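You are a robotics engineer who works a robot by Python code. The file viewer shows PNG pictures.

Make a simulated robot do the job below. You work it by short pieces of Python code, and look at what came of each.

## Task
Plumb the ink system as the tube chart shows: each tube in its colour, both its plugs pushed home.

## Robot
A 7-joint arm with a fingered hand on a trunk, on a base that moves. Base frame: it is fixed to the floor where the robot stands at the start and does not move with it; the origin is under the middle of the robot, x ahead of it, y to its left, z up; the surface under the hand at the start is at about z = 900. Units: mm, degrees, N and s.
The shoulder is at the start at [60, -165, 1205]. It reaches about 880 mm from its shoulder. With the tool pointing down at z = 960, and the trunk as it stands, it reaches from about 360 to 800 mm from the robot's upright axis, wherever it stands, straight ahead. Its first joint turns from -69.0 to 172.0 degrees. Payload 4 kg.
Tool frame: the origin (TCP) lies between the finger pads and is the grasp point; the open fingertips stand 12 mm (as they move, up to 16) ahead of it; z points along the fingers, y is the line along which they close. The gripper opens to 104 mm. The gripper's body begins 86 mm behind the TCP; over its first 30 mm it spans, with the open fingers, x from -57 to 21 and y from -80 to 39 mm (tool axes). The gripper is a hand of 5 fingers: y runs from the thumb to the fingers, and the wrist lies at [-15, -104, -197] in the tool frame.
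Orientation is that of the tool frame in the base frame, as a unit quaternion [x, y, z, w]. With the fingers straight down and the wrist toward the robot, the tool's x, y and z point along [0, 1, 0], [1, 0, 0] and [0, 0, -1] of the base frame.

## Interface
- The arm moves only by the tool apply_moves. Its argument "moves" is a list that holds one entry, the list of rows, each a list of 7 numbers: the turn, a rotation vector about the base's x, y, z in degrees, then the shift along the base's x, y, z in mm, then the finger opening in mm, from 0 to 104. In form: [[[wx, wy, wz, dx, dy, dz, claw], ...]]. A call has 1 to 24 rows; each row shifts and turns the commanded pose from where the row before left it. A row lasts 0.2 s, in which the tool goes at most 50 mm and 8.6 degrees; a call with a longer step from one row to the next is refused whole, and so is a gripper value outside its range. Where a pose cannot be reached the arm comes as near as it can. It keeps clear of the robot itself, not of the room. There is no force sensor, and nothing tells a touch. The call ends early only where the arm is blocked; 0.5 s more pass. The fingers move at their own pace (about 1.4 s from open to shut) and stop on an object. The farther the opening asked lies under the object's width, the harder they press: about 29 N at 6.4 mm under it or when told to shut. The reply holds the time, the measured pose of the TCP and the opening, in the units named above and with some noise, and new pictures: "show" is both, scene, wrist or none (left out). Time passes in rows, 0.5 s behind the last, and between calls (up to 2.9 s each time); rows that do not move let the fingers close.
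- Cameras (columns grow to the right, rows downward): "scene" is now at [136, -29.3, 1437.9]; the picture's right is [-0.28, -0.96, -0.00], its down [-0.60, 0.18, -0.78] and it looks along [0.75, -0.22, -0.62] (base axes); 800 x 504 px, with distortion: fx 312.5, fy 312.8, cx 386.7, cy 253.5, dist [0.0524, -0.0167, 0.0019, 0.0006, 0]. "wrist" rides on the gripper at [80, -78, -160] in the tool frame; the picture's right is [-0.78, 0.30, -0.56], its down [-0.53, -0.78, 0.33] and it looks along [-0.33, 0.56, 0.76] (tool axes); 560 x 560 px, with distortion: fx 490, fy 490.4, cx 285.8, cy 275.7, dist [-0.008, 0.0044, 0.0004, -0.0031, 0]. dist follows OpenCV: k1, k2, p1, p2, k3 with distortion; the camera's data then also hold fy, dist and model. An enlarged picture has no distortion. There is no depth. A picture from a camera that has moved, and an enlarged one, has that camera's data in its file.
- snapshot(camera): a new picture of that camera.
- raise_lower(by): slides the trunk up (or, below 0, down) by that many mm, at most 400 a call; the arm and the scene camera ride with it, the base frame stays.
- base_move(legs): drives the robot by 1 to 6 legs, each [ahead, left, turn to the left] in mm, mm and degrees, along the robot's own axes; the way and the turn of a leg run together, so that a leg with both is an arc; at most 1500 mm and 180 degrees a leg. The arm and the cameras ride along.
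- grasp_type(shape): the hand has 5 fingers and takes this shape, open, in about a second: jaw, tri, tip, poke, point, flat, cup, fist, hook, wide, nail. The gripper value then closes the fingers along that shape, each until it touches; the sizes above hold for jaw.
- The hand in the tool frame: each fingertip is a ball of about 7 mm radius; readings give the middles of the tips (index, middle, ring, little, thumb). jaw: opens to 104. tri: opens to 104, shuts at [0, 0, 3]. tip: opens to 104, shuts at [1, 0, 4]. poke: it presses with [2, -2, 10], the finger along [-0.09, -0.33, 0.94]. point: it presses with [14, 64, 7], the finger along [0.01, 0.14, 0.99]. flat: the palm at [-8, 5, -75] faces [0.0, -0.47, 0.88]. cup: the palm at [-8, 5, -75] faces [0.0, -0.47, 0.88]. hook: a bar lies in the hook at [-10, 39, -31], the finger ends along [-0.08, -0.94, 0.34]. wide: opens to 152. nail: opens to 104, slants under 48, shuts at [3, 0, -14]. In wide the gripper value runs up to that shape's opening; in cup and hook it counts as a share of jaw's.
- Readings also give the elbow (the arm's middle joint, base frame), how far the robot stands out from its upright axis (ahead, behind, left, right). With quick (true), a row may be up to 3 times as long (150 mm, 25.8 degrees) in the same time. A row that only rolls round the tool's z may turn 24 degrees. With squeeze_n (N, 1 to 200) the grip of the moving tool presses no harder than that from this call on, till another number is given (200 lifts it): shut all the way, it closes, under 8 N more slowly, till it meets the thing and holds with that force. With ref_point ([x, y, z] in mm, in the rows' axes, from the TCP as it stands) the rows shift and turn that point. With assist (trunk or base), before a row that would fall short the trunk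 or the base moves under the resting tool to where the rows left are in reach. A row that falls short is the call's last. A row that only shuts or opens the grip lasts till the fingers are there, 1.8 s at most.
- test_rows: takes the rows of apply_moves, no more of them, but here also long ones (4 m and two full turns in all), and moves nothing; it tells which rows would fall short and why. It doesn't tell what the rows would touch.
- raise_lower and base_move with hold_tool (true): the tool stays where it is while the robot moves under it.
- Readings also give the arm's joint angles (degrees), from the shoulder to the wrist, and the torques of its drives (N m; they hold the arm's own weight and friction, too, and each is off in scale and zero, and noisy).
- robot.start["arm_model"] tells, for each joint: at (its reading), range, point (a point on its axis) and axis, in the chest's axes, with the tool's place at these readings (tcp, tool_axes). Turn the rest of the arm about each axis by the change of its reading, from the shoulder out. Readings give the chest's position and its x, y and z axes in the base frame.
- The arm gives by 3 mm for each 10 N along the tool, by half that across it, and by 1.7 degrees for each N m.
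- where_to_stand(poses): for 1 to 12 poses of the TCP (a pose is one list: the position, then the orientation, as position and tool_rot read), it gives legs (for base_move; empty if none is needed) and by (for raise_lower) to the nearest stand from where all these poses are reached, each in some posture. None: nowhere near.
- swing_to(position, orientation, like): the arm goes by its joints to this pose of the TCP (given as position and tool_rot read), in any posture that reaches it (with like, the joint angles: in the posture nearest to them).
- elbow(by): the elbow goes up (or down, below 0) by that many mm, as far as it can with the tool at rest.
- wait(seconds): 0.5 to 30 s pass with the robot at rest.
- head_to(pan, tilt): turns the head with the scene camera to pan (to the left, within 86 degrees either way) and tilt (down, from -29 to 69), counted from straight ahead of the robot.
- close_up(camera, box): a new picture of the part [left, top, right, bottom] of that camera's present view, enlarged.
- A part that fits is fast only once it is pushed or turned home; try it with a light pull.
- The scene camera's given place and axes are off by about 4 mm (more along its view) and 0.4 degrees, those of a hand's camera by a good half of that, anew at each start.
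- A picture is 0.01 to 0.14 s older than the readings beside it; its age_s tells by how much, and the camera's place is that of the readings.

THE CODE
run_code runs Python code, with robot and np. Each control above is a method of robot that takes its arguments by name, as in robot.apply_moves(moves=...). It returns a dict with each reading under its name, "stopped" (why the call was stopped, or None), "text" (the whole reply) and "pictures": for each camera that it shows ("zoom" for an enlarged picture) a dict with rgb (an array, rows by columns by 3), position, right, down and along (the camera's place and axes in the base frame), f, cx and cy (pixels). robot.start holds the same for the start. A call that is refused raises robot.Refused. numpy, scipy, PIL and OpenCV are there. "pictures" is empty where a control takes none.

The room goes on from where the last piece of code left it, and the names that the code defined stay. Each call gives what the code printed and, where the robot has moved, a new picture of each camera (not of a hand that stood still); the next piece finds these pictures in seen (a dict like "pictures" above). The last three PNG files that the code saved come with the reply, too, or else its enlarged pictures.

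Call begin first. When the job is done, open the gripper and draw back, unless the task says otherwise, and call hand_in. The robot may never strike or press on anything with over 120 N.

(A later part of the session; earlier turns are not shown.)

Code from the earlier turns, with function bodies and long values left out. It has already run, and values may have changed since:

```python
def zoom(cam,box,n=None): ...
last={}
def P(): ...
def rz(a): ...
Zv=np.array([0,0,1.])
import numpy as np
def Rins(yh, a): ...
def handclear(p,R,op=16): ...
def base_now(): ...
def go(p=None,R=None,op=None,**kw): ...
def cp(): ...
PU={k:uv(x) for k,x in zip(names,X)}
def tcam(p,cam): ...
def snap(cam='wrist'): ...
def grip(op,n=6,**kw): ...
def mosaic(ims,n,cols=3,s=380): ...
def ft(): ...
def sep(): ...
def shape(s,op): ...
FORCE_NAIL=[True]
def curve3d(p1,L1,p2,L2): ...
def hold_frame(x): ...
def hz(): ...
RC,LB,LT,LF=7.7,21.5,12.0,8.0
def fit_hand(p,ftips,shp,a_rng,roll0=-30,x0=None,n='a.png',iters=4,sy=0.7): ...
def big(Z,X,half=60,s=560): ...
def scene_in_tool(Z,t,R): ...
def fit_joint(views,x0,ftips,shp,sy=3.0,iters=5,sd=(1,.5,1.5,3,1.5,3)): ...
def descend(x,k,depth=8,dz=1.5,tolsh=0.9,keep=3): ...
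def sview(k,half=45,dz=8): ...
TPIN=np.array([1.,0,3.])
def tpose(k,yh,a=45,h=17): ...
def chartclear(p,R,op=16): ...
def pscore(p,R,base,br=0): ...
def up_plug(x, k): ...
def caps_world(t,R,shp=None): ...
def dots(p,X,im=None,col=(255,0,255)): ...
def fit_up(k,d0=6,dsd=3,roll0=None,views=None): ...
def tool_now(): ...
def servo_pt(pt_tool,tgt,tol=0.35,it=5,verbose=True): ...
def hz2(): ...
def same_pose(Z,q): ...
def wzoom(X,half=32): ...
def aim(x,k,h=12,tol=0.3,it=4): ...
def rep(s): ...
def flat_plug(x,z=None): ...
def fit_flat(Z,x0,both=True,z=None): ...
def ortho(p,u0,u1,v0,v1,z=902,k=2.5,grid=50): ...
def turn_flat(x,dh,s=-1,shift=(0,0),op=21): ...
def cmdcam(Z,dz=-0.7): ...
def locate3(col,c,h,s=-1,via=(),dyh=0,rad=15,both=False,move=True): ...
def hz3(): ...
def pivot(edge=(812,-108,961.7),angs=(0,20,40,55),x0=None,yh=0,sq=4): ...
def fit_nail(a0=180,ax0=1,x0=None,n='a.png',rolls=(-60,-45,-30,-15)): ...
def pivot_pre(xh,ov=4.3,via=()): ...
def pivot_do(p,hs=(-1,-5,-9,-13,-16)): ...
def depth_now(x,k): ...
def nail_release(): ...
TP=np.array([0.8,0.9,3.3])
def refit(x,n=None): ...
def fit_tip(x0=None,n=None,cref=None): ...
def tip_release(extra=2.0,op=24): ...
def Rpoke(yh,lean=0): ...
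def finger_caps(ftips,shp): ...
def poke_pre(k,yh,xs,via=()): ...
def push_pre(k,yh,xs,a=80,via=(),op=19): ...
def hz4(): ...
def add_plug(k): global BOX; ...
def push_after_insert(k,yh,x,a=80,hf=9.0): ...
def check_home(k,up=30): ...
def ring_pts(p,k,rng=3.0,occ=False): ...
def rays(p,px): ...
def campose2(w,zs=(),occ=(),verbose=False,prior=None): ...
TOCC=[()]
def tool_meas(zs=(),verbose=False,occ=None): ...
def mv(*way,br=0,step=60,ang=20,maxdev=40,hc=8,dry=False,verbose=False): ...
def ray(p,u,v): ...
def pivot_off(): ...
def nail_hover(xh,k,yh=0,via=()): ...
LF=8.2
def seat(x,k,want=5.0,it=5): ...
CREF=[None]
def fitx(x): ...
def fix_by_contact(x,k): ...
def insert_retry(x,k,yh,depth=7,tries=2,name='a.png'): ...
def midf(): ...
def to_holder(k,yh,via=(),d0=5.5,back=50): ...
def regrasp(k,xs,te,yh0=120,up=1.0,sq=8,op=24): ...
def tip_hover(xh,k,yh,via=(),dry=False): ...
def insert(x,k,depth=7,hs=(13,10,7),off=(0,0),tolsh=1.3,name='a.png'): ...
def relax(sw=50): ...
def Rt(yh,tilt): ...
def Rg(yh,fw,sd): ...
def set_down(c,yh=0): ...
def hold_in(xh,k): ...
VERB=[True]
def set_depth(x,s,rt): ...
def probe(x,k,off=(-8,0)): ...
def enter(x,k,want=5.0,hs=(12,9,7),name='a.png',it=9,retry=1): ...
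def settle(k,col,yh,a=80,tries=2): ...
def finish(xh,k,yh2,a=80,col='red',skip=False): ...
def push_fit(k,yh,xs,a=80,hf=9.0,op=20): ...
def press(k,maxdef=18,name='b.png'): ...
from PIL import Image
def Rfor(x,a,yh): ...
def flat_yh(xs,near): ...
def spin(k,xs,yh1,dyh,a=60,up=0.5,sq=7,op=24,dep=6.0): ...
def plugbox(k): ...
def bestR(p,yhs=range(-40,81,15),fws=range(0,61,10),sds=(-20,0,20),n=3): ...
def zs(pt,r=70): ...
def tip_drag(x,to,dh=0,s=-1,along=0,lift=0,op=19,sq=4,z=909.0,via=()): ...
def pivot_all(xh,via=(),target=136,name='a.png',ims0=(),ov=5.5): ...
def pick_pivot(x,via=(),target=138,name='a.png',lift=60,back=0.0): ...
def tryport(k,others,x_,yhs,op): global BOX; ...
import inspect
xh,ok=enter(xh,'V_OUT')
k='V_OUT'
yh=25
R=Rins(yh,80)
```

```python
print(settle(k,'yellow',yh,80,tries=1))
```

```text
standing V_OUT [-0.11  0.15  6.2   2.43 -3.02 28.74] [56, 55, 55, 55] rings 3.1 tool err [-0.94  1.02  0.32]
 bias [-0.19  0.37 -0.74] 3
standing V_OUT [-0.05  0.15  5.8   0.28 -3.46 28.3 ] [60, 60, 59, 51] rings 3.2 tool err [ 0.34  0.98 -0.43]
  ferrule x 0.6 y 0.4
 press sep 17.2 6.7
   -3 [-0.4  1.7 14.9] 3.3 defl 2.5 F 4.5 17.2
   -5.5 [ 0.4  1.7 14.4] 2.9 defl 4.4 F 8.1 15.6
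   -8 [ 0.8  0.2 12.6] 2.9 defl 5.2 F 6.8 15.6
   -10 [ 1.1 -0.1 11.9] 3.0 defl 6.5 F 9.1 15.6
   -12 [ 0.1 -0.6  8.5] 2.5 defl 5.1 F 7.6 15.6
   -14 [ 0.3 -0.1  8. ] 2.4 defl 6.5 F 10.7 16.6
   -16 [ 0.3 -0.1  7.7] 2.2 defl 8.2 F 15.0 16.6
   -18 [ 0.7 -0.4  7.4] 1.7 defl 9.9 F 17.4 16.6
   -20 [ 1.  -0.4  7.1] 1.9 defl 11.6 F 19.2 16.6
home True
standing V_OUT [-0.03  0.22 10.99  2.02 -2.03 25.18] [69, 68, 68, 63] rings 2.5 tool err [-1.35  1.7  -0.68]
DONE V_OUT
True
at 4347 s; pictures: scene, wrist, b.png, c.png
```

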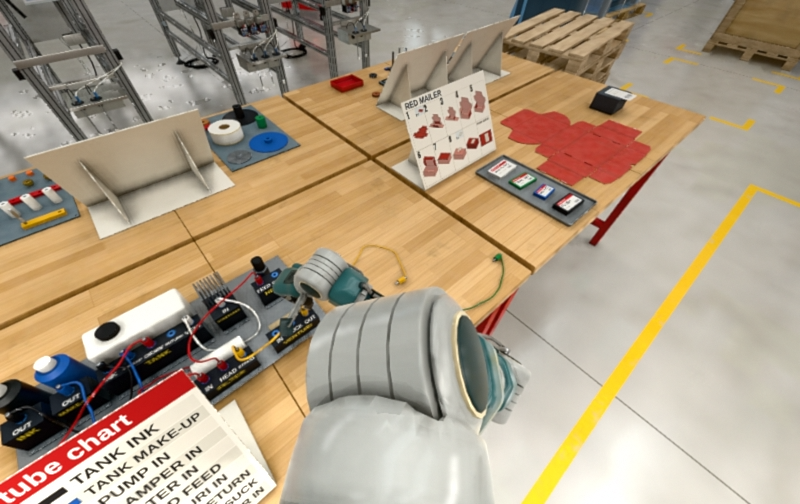

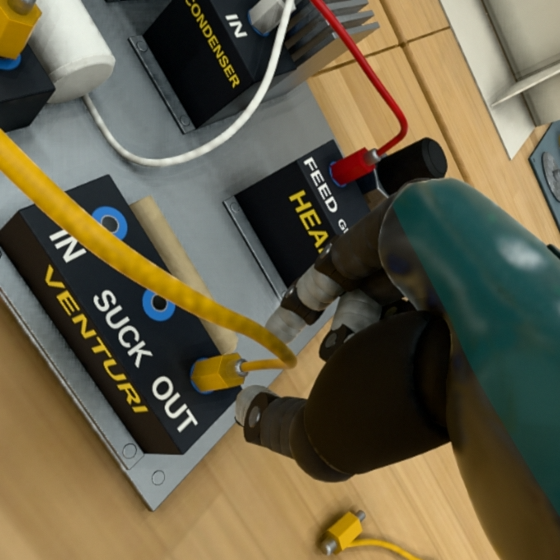

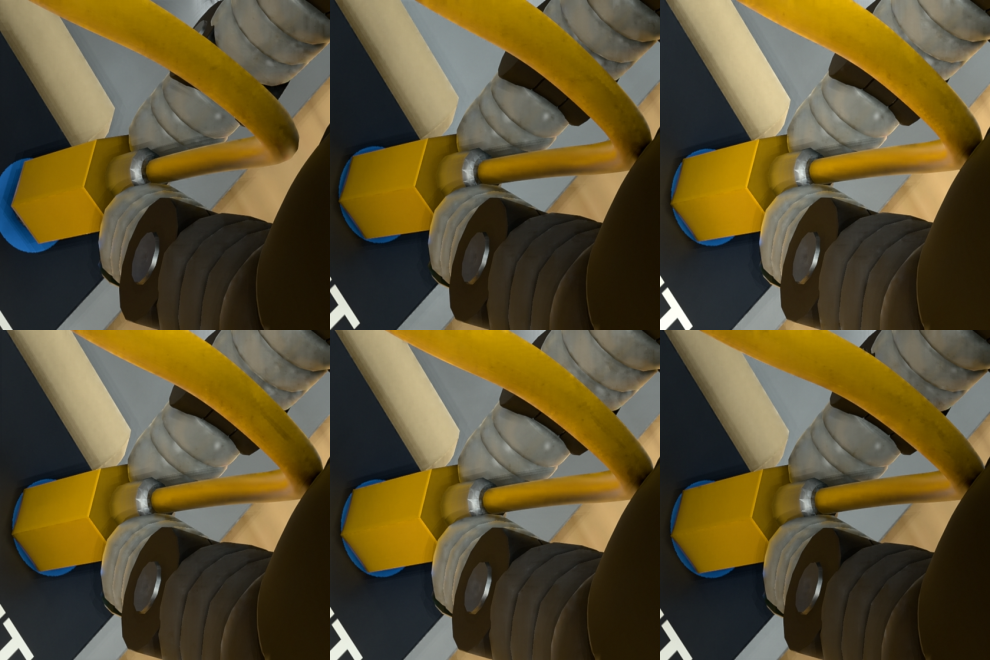

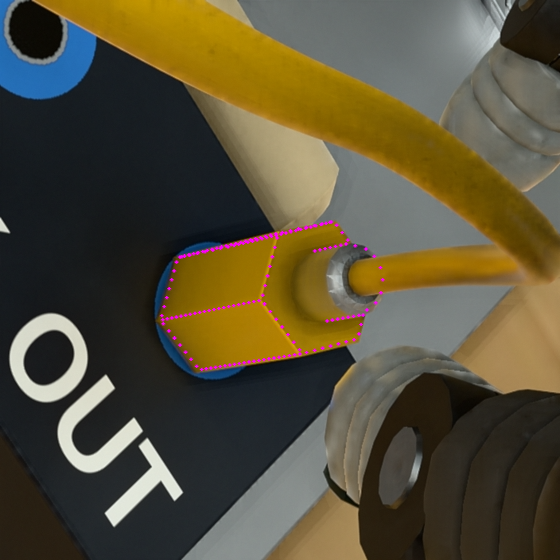

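```python
go(cp()+[0,-15,40]); go(cp()+[0,0,50])
mv(([660,-70,1110.],Rins(50,70)))
im=snap(); Image.fromarray(im['rgb']).save('a.png')
r=robot.close_up(camera='scene',box=[150,260,330,400]); Image.fromarray(r['pictures']['zoom']['rgb']).save('b.png')
```

```text
plan n 2 cost 68 dev 1 clear 105 minjm 6 qend [-36.  29.  47. 138.  42. -76. -18.]
at 4350 s; pictures: scene, wrist, a.png, b.png
```

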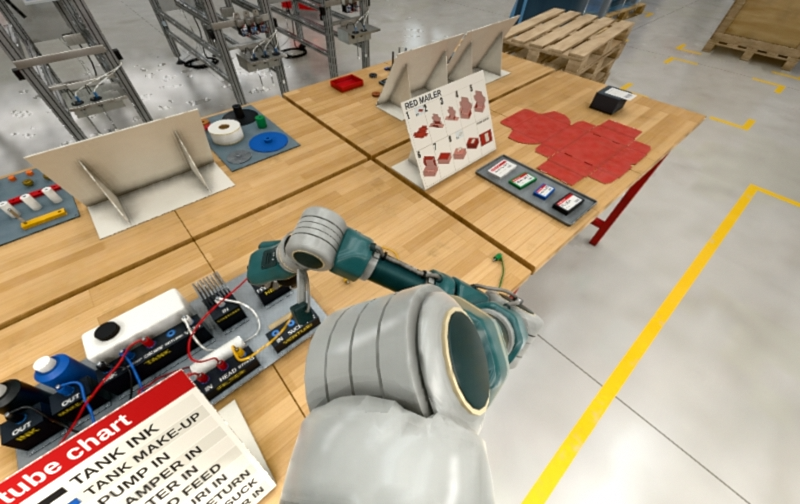

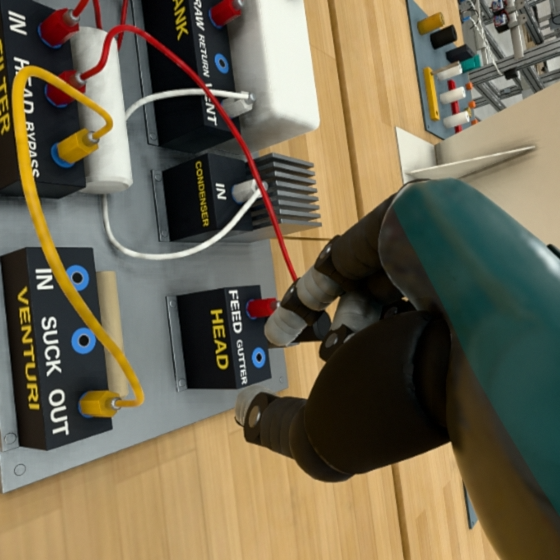

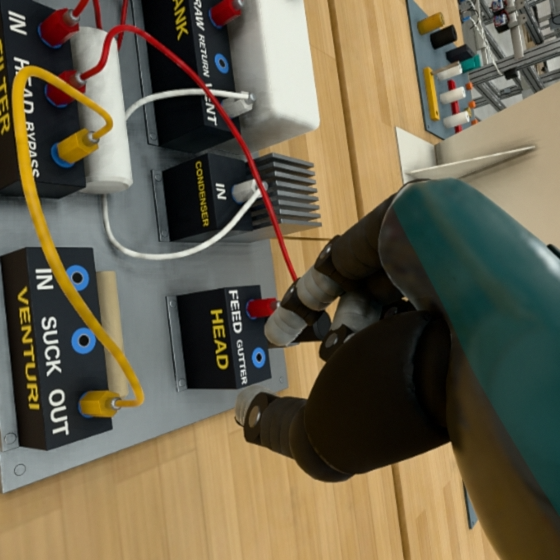

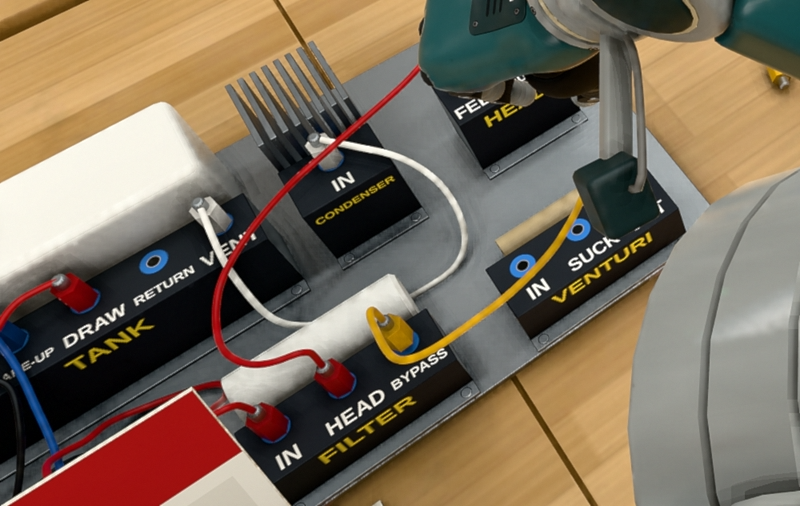

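```python
W_=snap(); S_=tcam(zoom('scene',[150,260,330,374]),'scene'); Image.fromarray(S_['rgb']).save('b.png')
```

```text
at 4350 s; pictures: b.png
```

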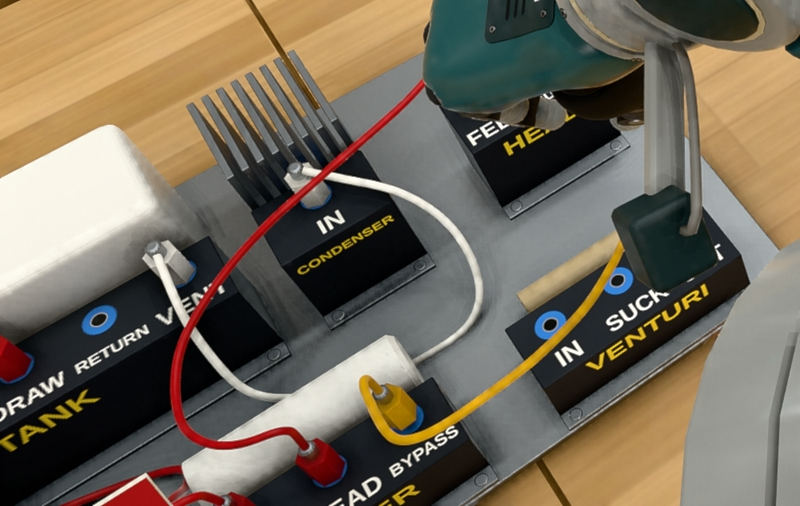

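```python
Yw=[(95,135),(108,122),(80,97),(35,72),(20,85),(22,150),(35,215),(60,275),(100,335)]
Ys=[(380,392),(367,380),(372,410),(395,438),(430,432),(490,392),(550,345),(595,295),(620,250)]
Rw=[(85,75),(105,50),(120,28),(160,47),(210,100),(250,160),(280,240),(295,280)]
Rs=[(305,445),(290,431),(230,444),(185,425),(177,370),(205,300),(260,232),(330,167),(420,88)]
print(curve3d(W_,Yw,S_,Ys).round()); RED3=curve3d(W_,Rw,S_,Rs); print(RED3.round())
```

```text
[[ 529.  -36. 1202.    0.]
 [ 675.   67.  996.    0.]
 [ 651.   69. 1010.    0.]
 [ 528.  -30. 1197.    0.]
 [ 599.   44. 1054.    0.]
 [ 580.    6. 1088.    0.]
 [ 596.   -6. 1064.    1.]
 [ 681.  -10.  920.    1.]
 [ 639.  -51. 1025.    0.]]
[[ 680.  105.  972.    0.]
 [ 679.  111.  995.    0.]
 [ 692.  130.  994.    0.]
 [ 737.  140.  978.    0.]
 [ 781.  114.  977.    0.]
 [ 784.   60. 1006.    0.]
 [ 795.   -1. 1017.    0.]
 [ 802.  -27. 1018.    4.]]
at 4350 s; pictures: none, as the robot has not moved
```

```python
for yh in (65,95,110,125,140,155):
    R=Rins(yh,60); p=PU['F_BYP']+[0,0,17]-R@TP; hc=handclear(p,R,24); print(yh,round(pscore(p,R,base_now())),hc.min().round(1),hc.argmin(),(p+R@[83,-83,-165]).round())
VERB[0]=True
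xs,te,im=to_holder('F_BYP',125,via=[([700,-20,1110.],Rins(95,65)),([700,20,1080.],Rins(125,60))]); Image.fromarray(im).save('a.png'); print(flat_yh(xs,125))
```

```text
65 26 -0.5 1 [ 505.   56. 1060.]
95 30 1.2 1 [ 534.  -31. 1060.]
110 30 6.9 1 [ 564.  -66. 1060.]
125 30 10.0 0 [ 602.  -91. 1060.]
140 30 10.0 0 [ 646. -107. 1060.]
155 30 10.0 0 [ 692. -110. 1060.]
plan n 7 cost 69 dev 1 clear 59 minjm 10 qend [ -27.   34.   31.  117.   80.  -76. -100.]
standing F_BYP [ 0.17  0.1   5.92 -0.46 -1.44 25.59] [56, 56, 55, 54] rings 2.3 tool err [-0.59  0.95 -2.65]
124.40586500714133
at 4360 s; pictures: scene, wrist, a.png
```

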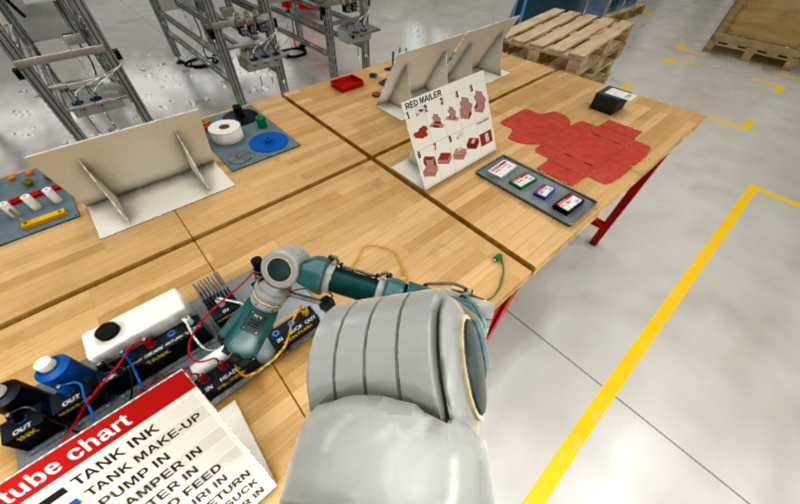

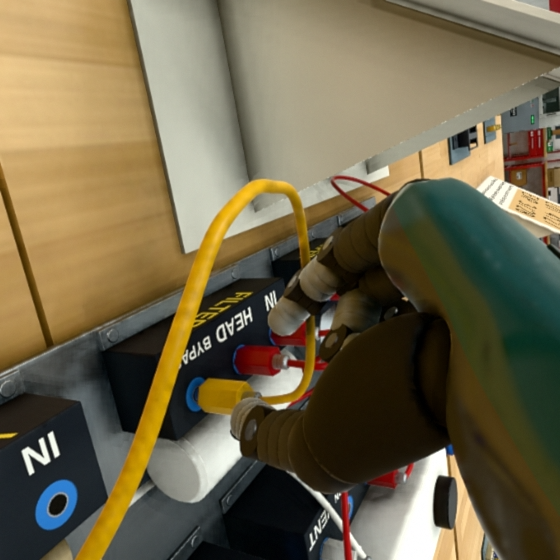

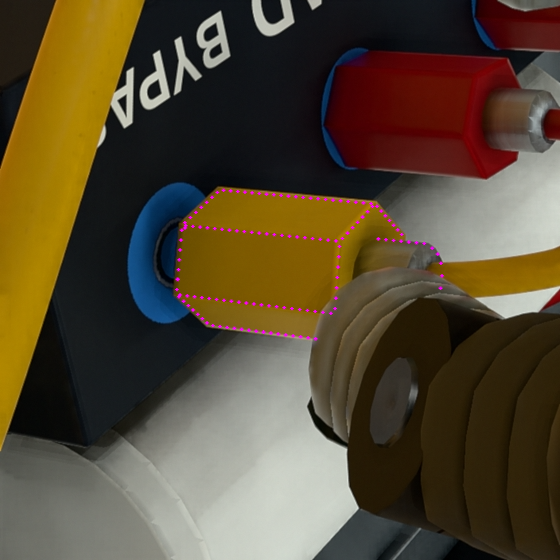

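```python
p,R=tpose('F_BYP',125,60,h=17); pb=p-R[:,2]*50
go(pb+rz(215)@[20,0,0]+[0,0,25]-R[:,2]*25,step=8); go(pb+[0,0,40]-R[:,2]*35,step=10); ims=[snap()['rgb']]
go(pb+rz(215)@[-10,0,0]-R[:,2]*25,step=10); ims.append(snap()['rgb'])
go(pb+rz(215)@[-5,0,0],step=8); ims.append(snap()['rgb']); mosaic(ims,'a.png',s=450)
```

```text
at 4366 s; pictures: scene, wrist, a.png
```

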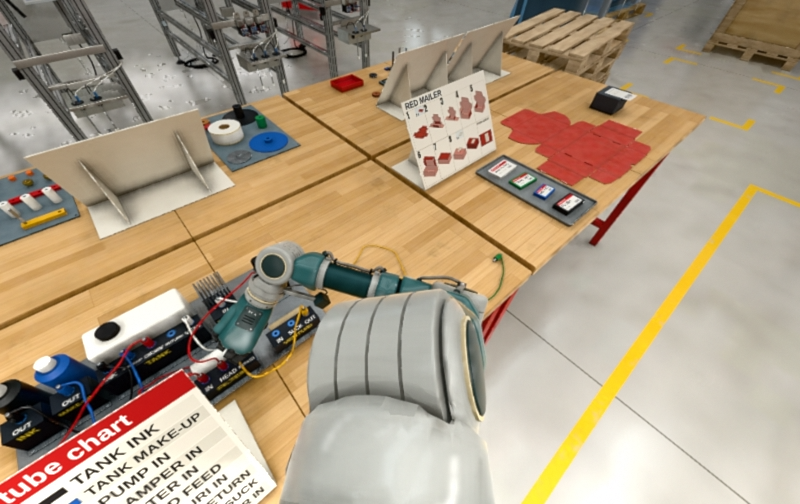

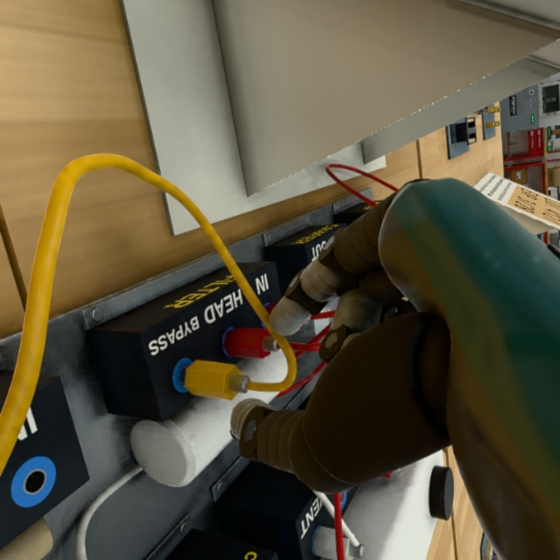

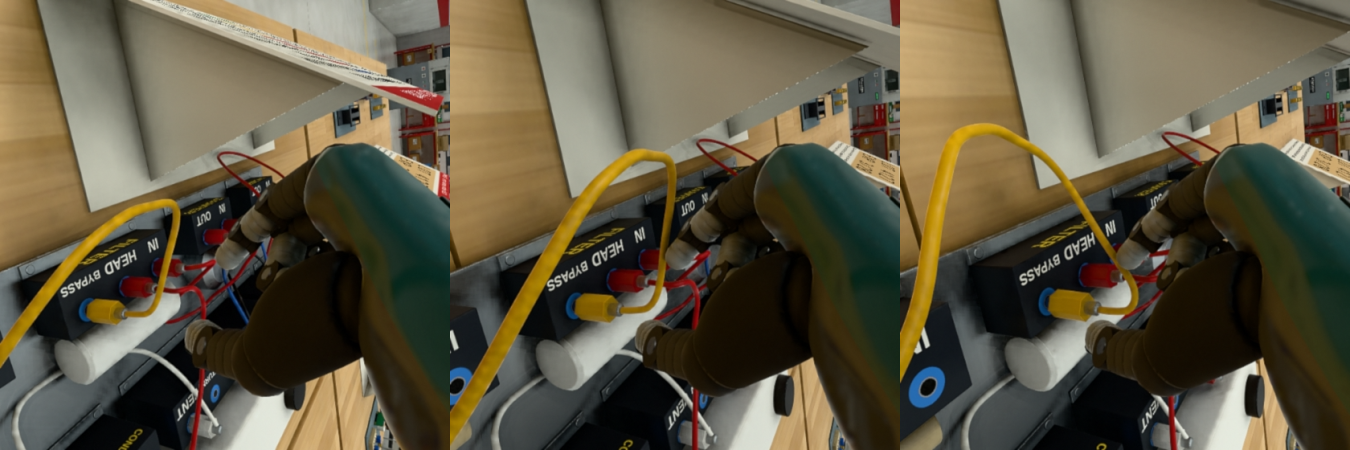

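```python
xd=rz(215)@[1,0,0]; ims=[]
go(pb-xd*24,step=6); ims.append(snap()['rgb'])
go(p-R[:,2]*30-xd*22,step=6); ims.append(snap()['rgb'])
go(p-R[:,2]*30,step=5); ims.append(snap()['rgb']); mosaic(ims,'a.png',s=450)
```

```text
at 4370 s; pictures: scene, wrist, a.png
```

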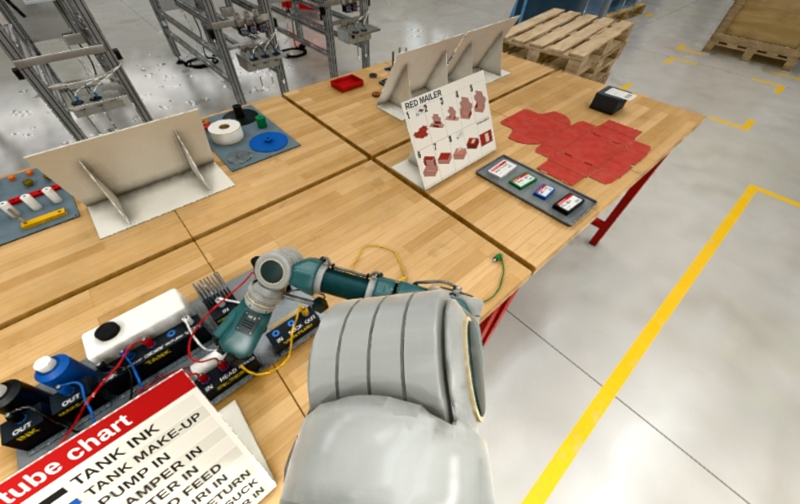

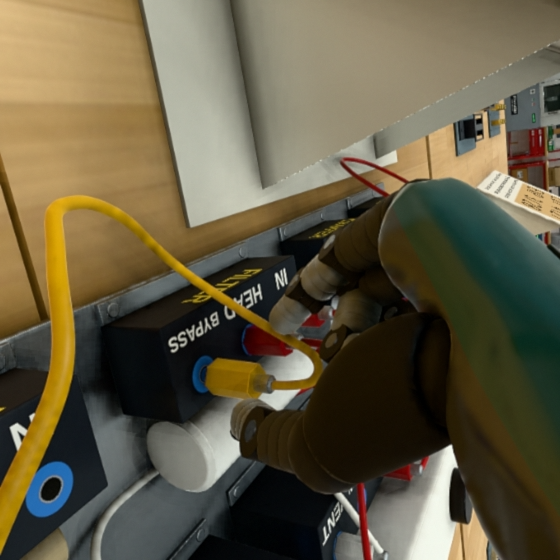

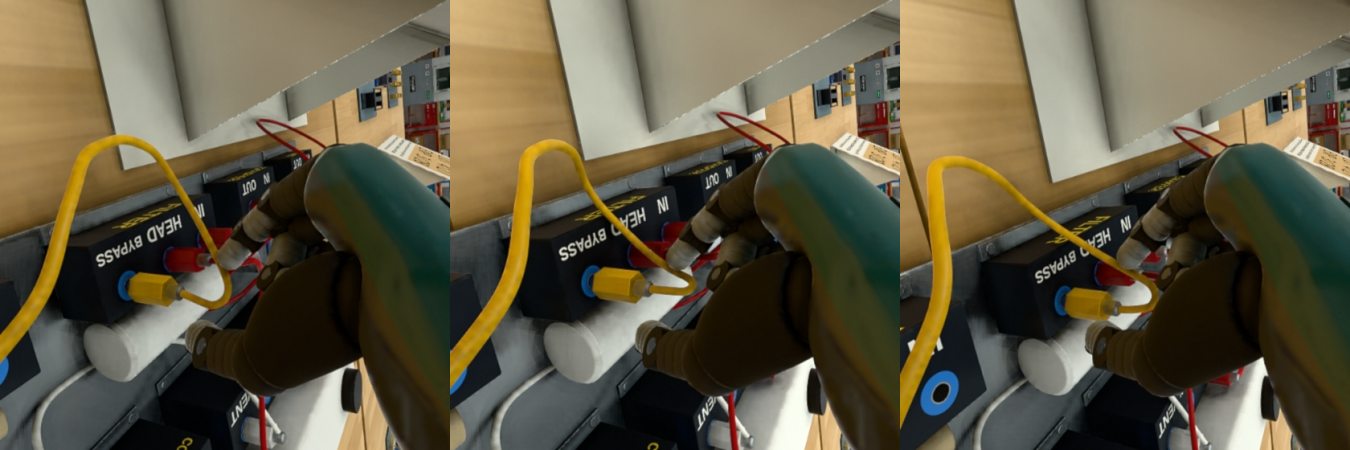

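```python
xs,te,im=fit_up('F_BYP',d0=5.5); Image.fromarray(im).save('a.png'); print(flat_yh(xs,125))
```

```text
standing F_BYP [ 0.12  0.09  5.8  -4.   -0.94 23.72] [70, 68, 68, 67] rings 2.0 tool err [ 0.74 -0.62 -0.36]
126.27812979059361
at 4370 s; pictures: a.png
```

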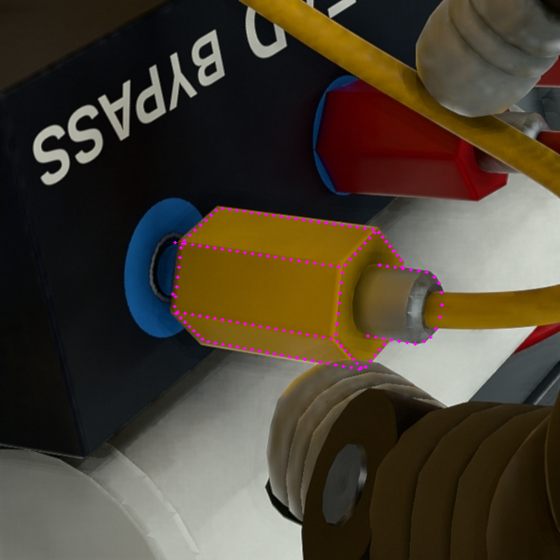

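```python
ims=[]; grip(26,3)
go(p-R[:,2]*30-xd*24,step=5); ims.append(snap()['rgb'])
go(p-R[:,2]*12-xd*14,step=4); ims.append(snap()['rgb'])
go(p-R[:,2]*10,step=4); ims.append(snap()['rgb']); mosaic(ims,'a.png',s=450)
xs,te,im=fit_up('F_BYP',d0=5.5); Image.fromarray(im).save('b.png'); print(flat_yh(xs,125))
```

```text
standing F_BYP [ 0.18 -0.15  5.37 -2.71  0.35 26.17] [70, 68, 68, 63] rings 1.7 tool err [-0.9  -0.3  -0.49]
123.8304155705478
at 4376 s; pictures: scene, wrist, a.png, b.png
```

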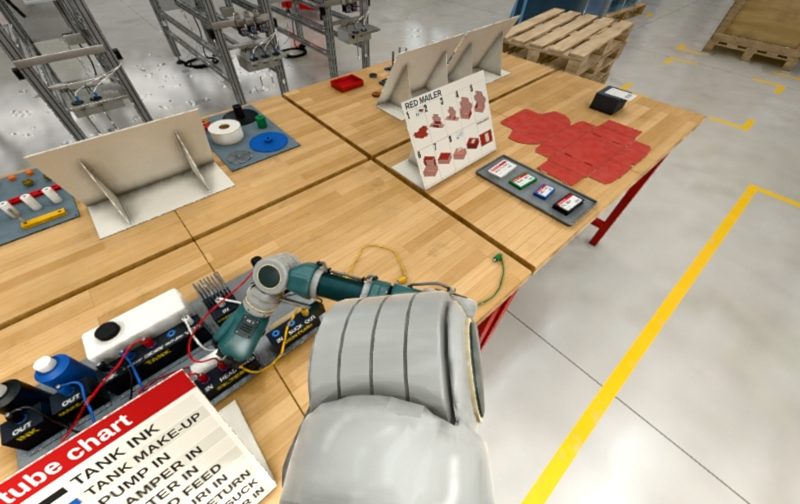

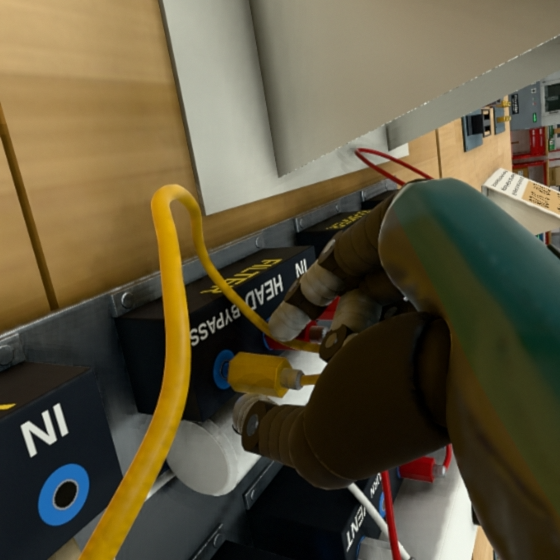

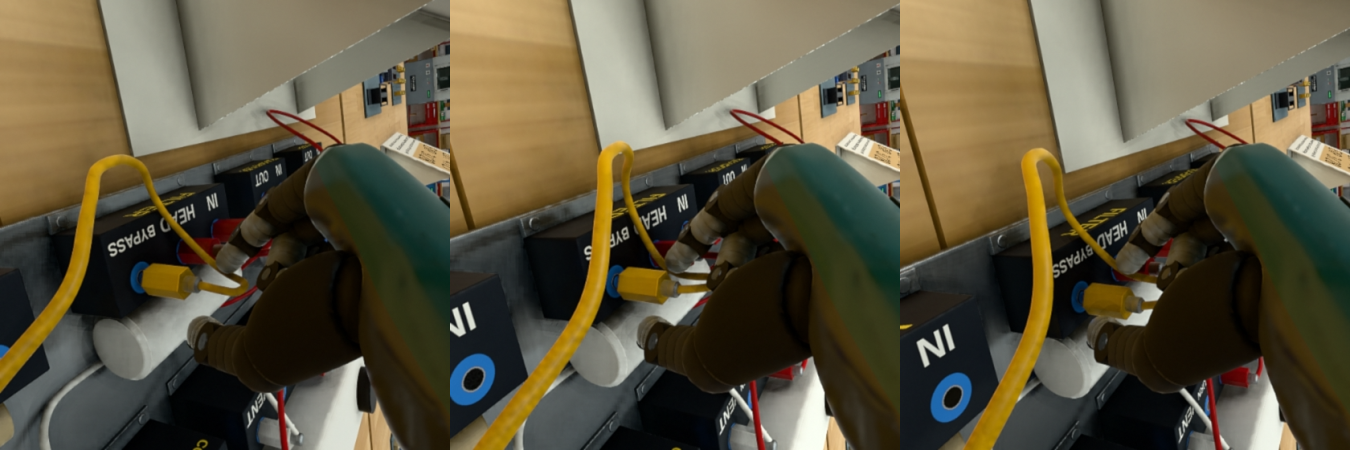

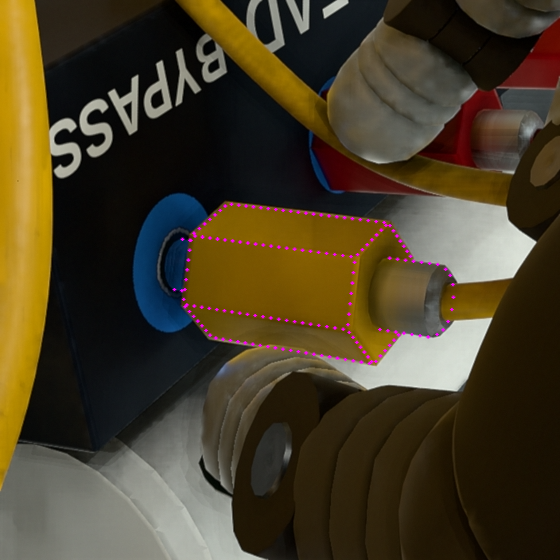

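```python
ims=[]
go(p-R[:,2]*45,step=6); go(p-R[:,2]*60+[0,0,35],step=8); ims.append(snap()['rgb'])
c0=PU['F_BYP']+[0,0,17]; R1=Rins(95,60)
go(c0+[8,2,85]-R1@TP,R1,step=10); ims.append(snap()['rgb'])
go(c0+[8,2,50]-R1@TP,R1,step=8); ims.append(snap()['rgb']); mosaic(ims,'a.png',s=450)
```

```text
at 4382 s; pictures: scene, wrist, a.png
```

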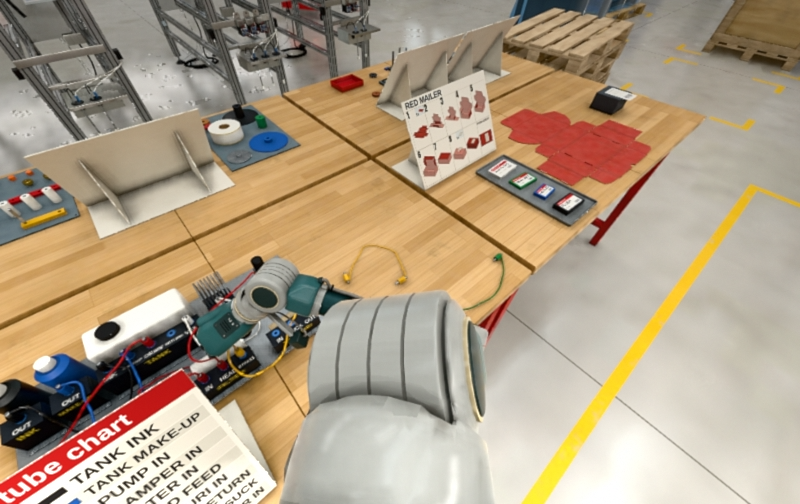

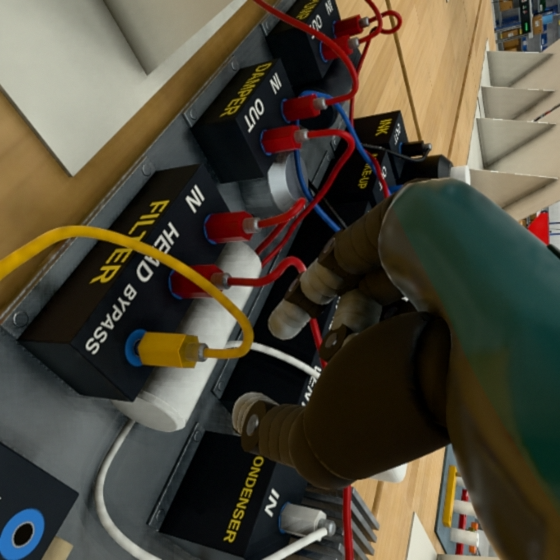

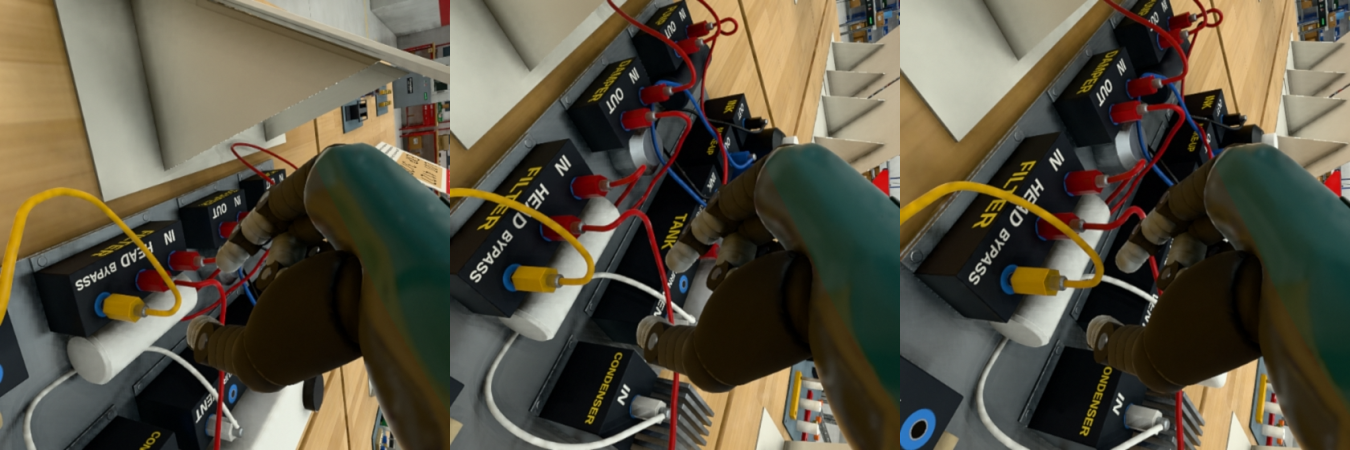

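```python
ims=[]
go(c0+[8,-2,25]-R1@TP,R1,step=5); ims.append(snap()['rgb'])
go(c0+[5,-1,9]-R1@TP,R1,step=4); ims.append(snap()['rgb'])
R2=Rins(110,60); go(c0+[2,0,7]-R2@TP,R2,step=4); ims.append(snap()['rgb'])
R2=Rins(122,60); go(c0+[0,0,6]-R2@TP,R2,step=4); ims.append(snap()['rgb']); mosaic(ims,'a.png',s=450)
xs,te,im=fit_up('F_BYP',d0=5.5); Image.fromarray(im).save('b.png'); print(flat_yh(xs,125))
```

```text
standing F_BYP [ 0.08 -0.35  5.94 -4.45  2.27 23.33] [77, 75, 75, 64] rings 1.9 tool err [ 0.05 -1.29  0.84]
126.67011669377361
at 4387 s; pictures: scene, wrist, a.png, b.png
```

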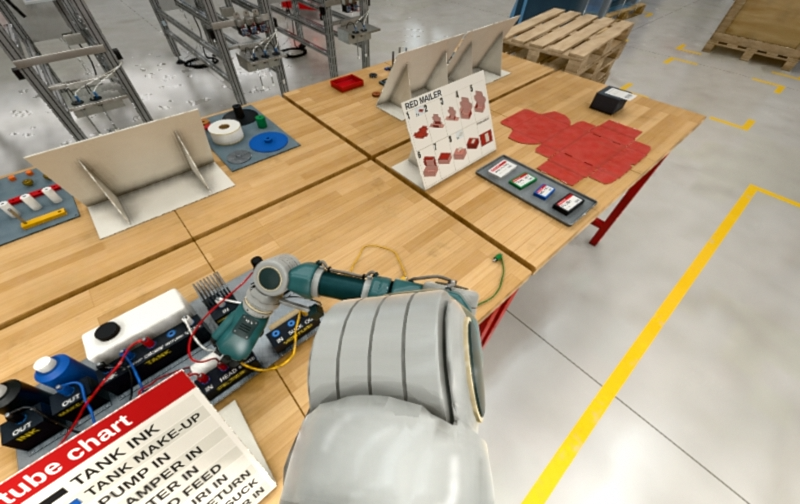

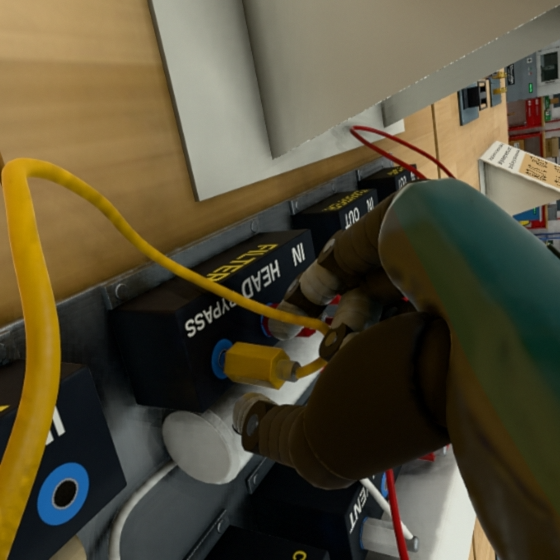

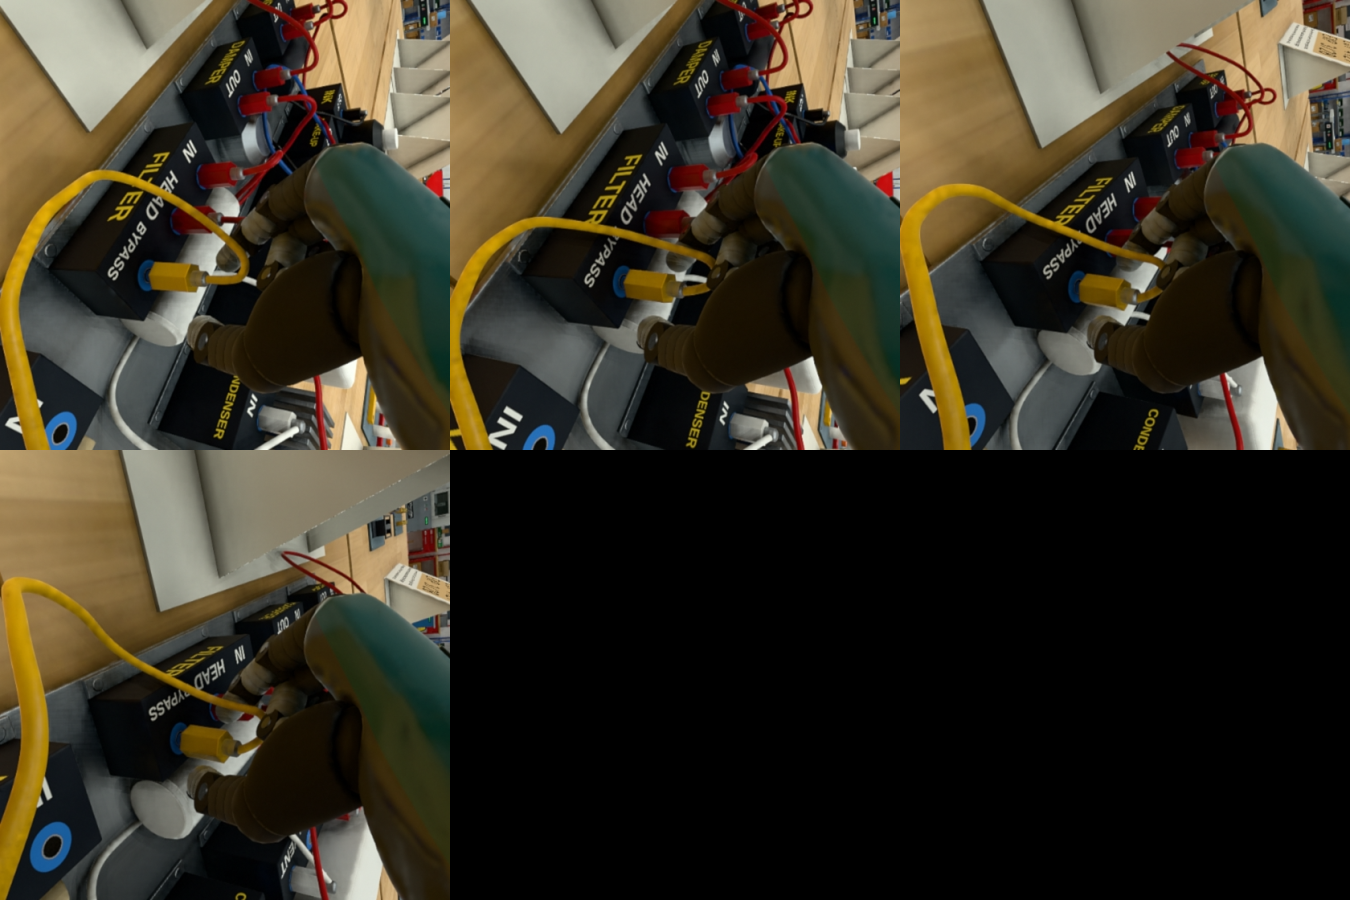

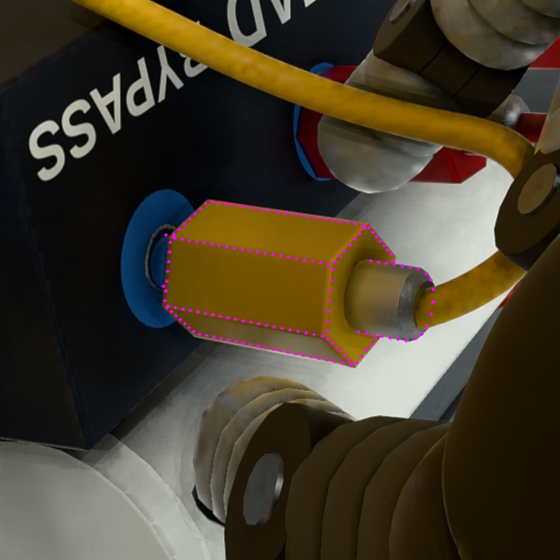

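```python
import dis
o=[];ln=None
for i in dis.get_instructions(regrasp):
    if i.positions and i.positions.lineno!=ln: ln=i.positions.lineno; o.append('\nL%s:'%ln)
    if i.opname.startswith(('LOAD_','STORE_')) or i.opname=='BINARY_OP': o.append(('>' if i.opname.startswith('STORE') else '')+i.argrepr.replace(' + NULL','').replace('NULL + ',''))
    elif i.opname.startswith('CALL'): o.append('()')
print(' '.join(o))
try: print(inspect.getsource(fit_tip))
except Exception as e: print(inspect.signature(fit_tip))
print(TP,TPIN,LB,LT,LF)
```

```text
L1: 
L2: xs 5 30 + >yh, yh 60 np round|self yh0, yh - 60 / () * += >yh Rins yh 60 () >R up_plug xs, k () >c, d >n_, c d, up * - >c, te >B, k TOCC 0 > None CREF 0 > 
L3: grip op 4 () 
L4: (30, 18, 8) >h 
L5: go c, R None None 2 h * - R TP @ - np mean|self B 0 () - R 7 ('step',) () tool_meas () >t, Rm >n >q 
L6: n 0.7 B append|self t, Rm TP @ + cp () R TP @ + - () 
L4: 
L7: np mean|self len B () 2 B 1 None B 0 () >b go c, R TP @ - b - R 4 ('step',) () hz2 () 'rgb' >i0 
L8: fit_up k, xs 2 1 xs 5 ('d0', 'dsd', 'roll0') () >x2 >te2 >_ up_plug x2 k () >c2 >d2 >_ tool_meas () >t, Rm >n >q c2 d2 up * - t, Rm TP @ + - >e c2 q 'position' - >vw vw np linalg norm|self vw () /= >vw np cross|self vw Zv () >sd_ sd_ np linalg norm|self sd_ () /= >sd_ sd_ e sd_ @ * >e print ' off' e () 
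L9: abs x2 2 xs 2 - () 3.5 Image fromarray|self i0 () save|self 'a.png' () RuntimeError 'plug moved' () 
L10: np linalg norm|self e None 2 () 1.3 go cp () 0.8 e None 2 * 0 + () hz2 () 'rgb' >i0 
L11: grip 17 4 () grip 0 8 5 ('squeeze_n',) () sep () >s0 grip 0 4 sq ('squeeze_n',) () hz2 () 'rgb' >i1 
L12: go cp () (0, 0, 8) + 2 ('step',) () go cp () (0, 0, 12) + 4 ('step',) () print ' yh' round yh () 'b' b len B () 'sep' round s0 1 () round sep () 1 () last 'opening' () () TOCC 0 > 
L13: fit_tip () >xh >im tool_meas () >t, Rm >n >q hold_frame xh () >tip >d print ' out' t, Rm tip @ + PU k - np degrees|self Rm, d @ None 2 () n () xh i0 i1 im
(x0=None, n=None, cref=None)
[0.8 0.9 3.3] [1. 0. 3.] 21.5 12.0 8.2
at 4387 s; pictures: none, as the robot has not moved
```

```python
def regrasp2(k,xs,yh,up=1.0,sq=7,op=24,a=60,hs=(6,4,2)):
    R=Rins(yh,a); c,d,n_=up_plug(xs,k); c=c-d*up; B=[]; TOCC[0]=(k,); CREF[0]=None; grip(op,3)
    for h in hs:
        go(c+[0,0,h]-R@TP-(np.mean(B,0) if B else 0),R,step=4); t,Rm,n,q=tool_meas()
        if n>=0.7: B.append(t+Rm@TP-(cp()+R@TP))
    b=np.mean(B,0); go(c-R@TP-b,R,step=4); i0=hz2()['rgb']
    x2,te2,_=fit_up(k,d0=xs[2],dsd=1,roll0=xs[5]); c2,d2,_=up_plug(x2,k); t,Rm,n,q=tool_meas(); e=c2-d2*up-(t+Rm@TP); vw=c2-q['position']; sd_=np.cross(vw,Zv); sd_/=np.linalg.norm(sd_); e=sd_*(e@sd_); print(' off',e)
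    assert abs(x2[2]-xs[2])<3.5
    if np.linalg.norm(e[:2])>1.3: go(cp()+[*(0.8*e[:2]),0]); i0=hz2()['rgb']
    grip(17,4); grip(0,8,squeeze_n=5); s0=sep(); grip(0,4,squeeze_n=sq); i1=hz2()['rgb']
    go(cp()+[0,0,8],step=2); go(cp()+[0,0,12],step=4); print(' yh',round(yh),'b',b,len(B),'sep',round(s0,1),round(sep(),1),last['opening']); TOCC[0]=()
    xh,im=fit_tip(); t,Rm,n,q=tool_meas(); tip,d=hold_frame(xh); print(' out',t+Rm@tip-PU[k],np.degrees((Rm@d)[:2]),n); return xh,[i0,i1,im]
xh,ims=regrasp2('F_BYP',xs,125); mosaic(ims,'a.png',s=420); print(xh)
```

```text
standing F_BYP [ 0.57 -0.2   6.28 -5.69  3.6  22.47] [75, 74, 74, 74] rings 1.6 tool err [-2.19 -1.    1.39]
 off [ 2.34 -1.25  0.  ]
 yh 125 b [-0.15 -1.11  1.15] 3 sep 25.0 23.1 13.6
tip fit [ 2.48  2.67  3.75 52.8  -2.75 28.19] [(19, 53), (18, 57), (18, 59), (12, 62), (10, 63)] ax 1.3 sep 23.1
 out [ 0.51 -5.03 13.21] [-4.08 -6.43] 2.9
[ 2.48  2.67  3.75 52.8  -2.75 28.19]
at 4397 s; pictures: scene, wrist, a.png
```

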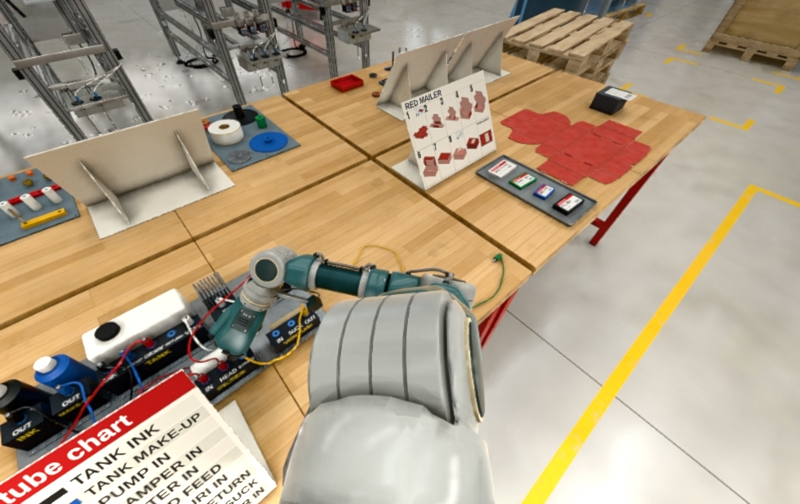

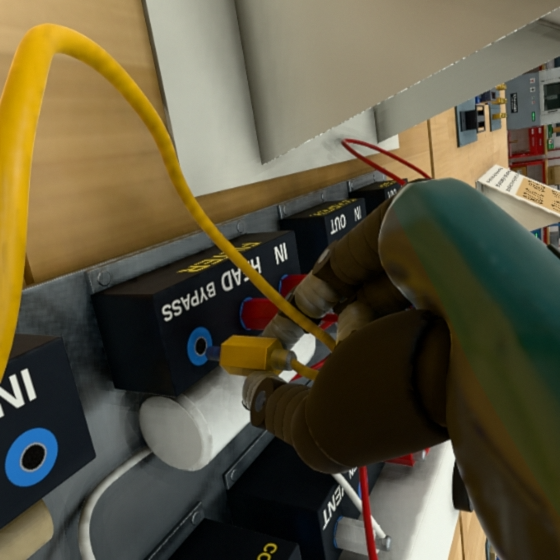

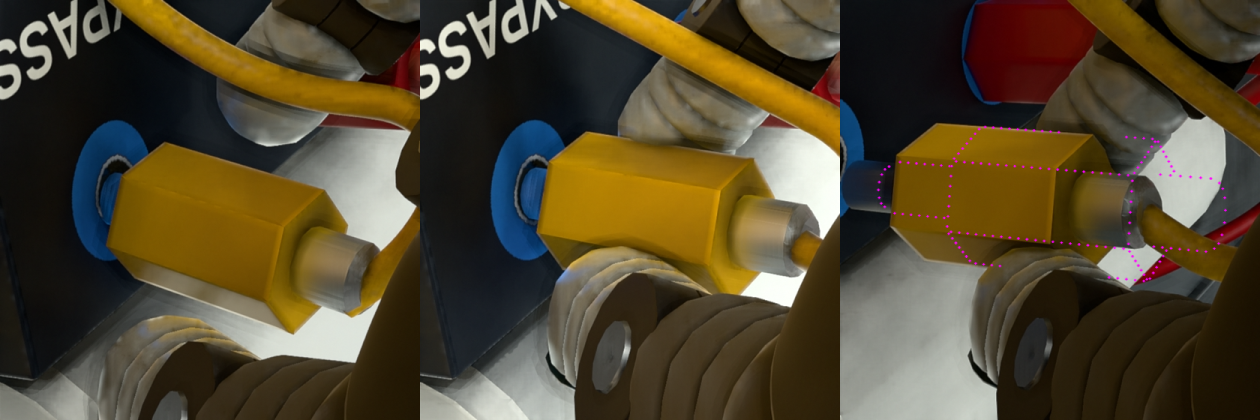

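```python
print(ft(),sep())
x1,im=fit_tip(x0=np.array([5.0,0.9,10.0,58,0,30.]),cref=np.array([5.0,0.9,10.0])); Image.fromarray(im).save('a.png')
t,Rm,n,q=tool_meas(); tip,d=hold_frame(x1); print(t+Rm@tip-PU['F_BYP'],np.degrees((Rm@d)[:2]),n)
Image.fromarray(zs(PU['F_BYP']+[0,0,20],50)).save('b.png')
```

```text
[[1.1, 11.8, 3.0], [0.4, -11.3, 1.9]] 23.1
tip fit [ 6.2   2.59 10.26 60.56  2.06 29.99] [(69, 61), (56, 57), (55, 57)] ax 0.9 sep 23.1
[ 2.05 -1.75  5.5 ] [-0.47  1.93] 2.9
at 4397 s; pictures: a.png, b.png
```

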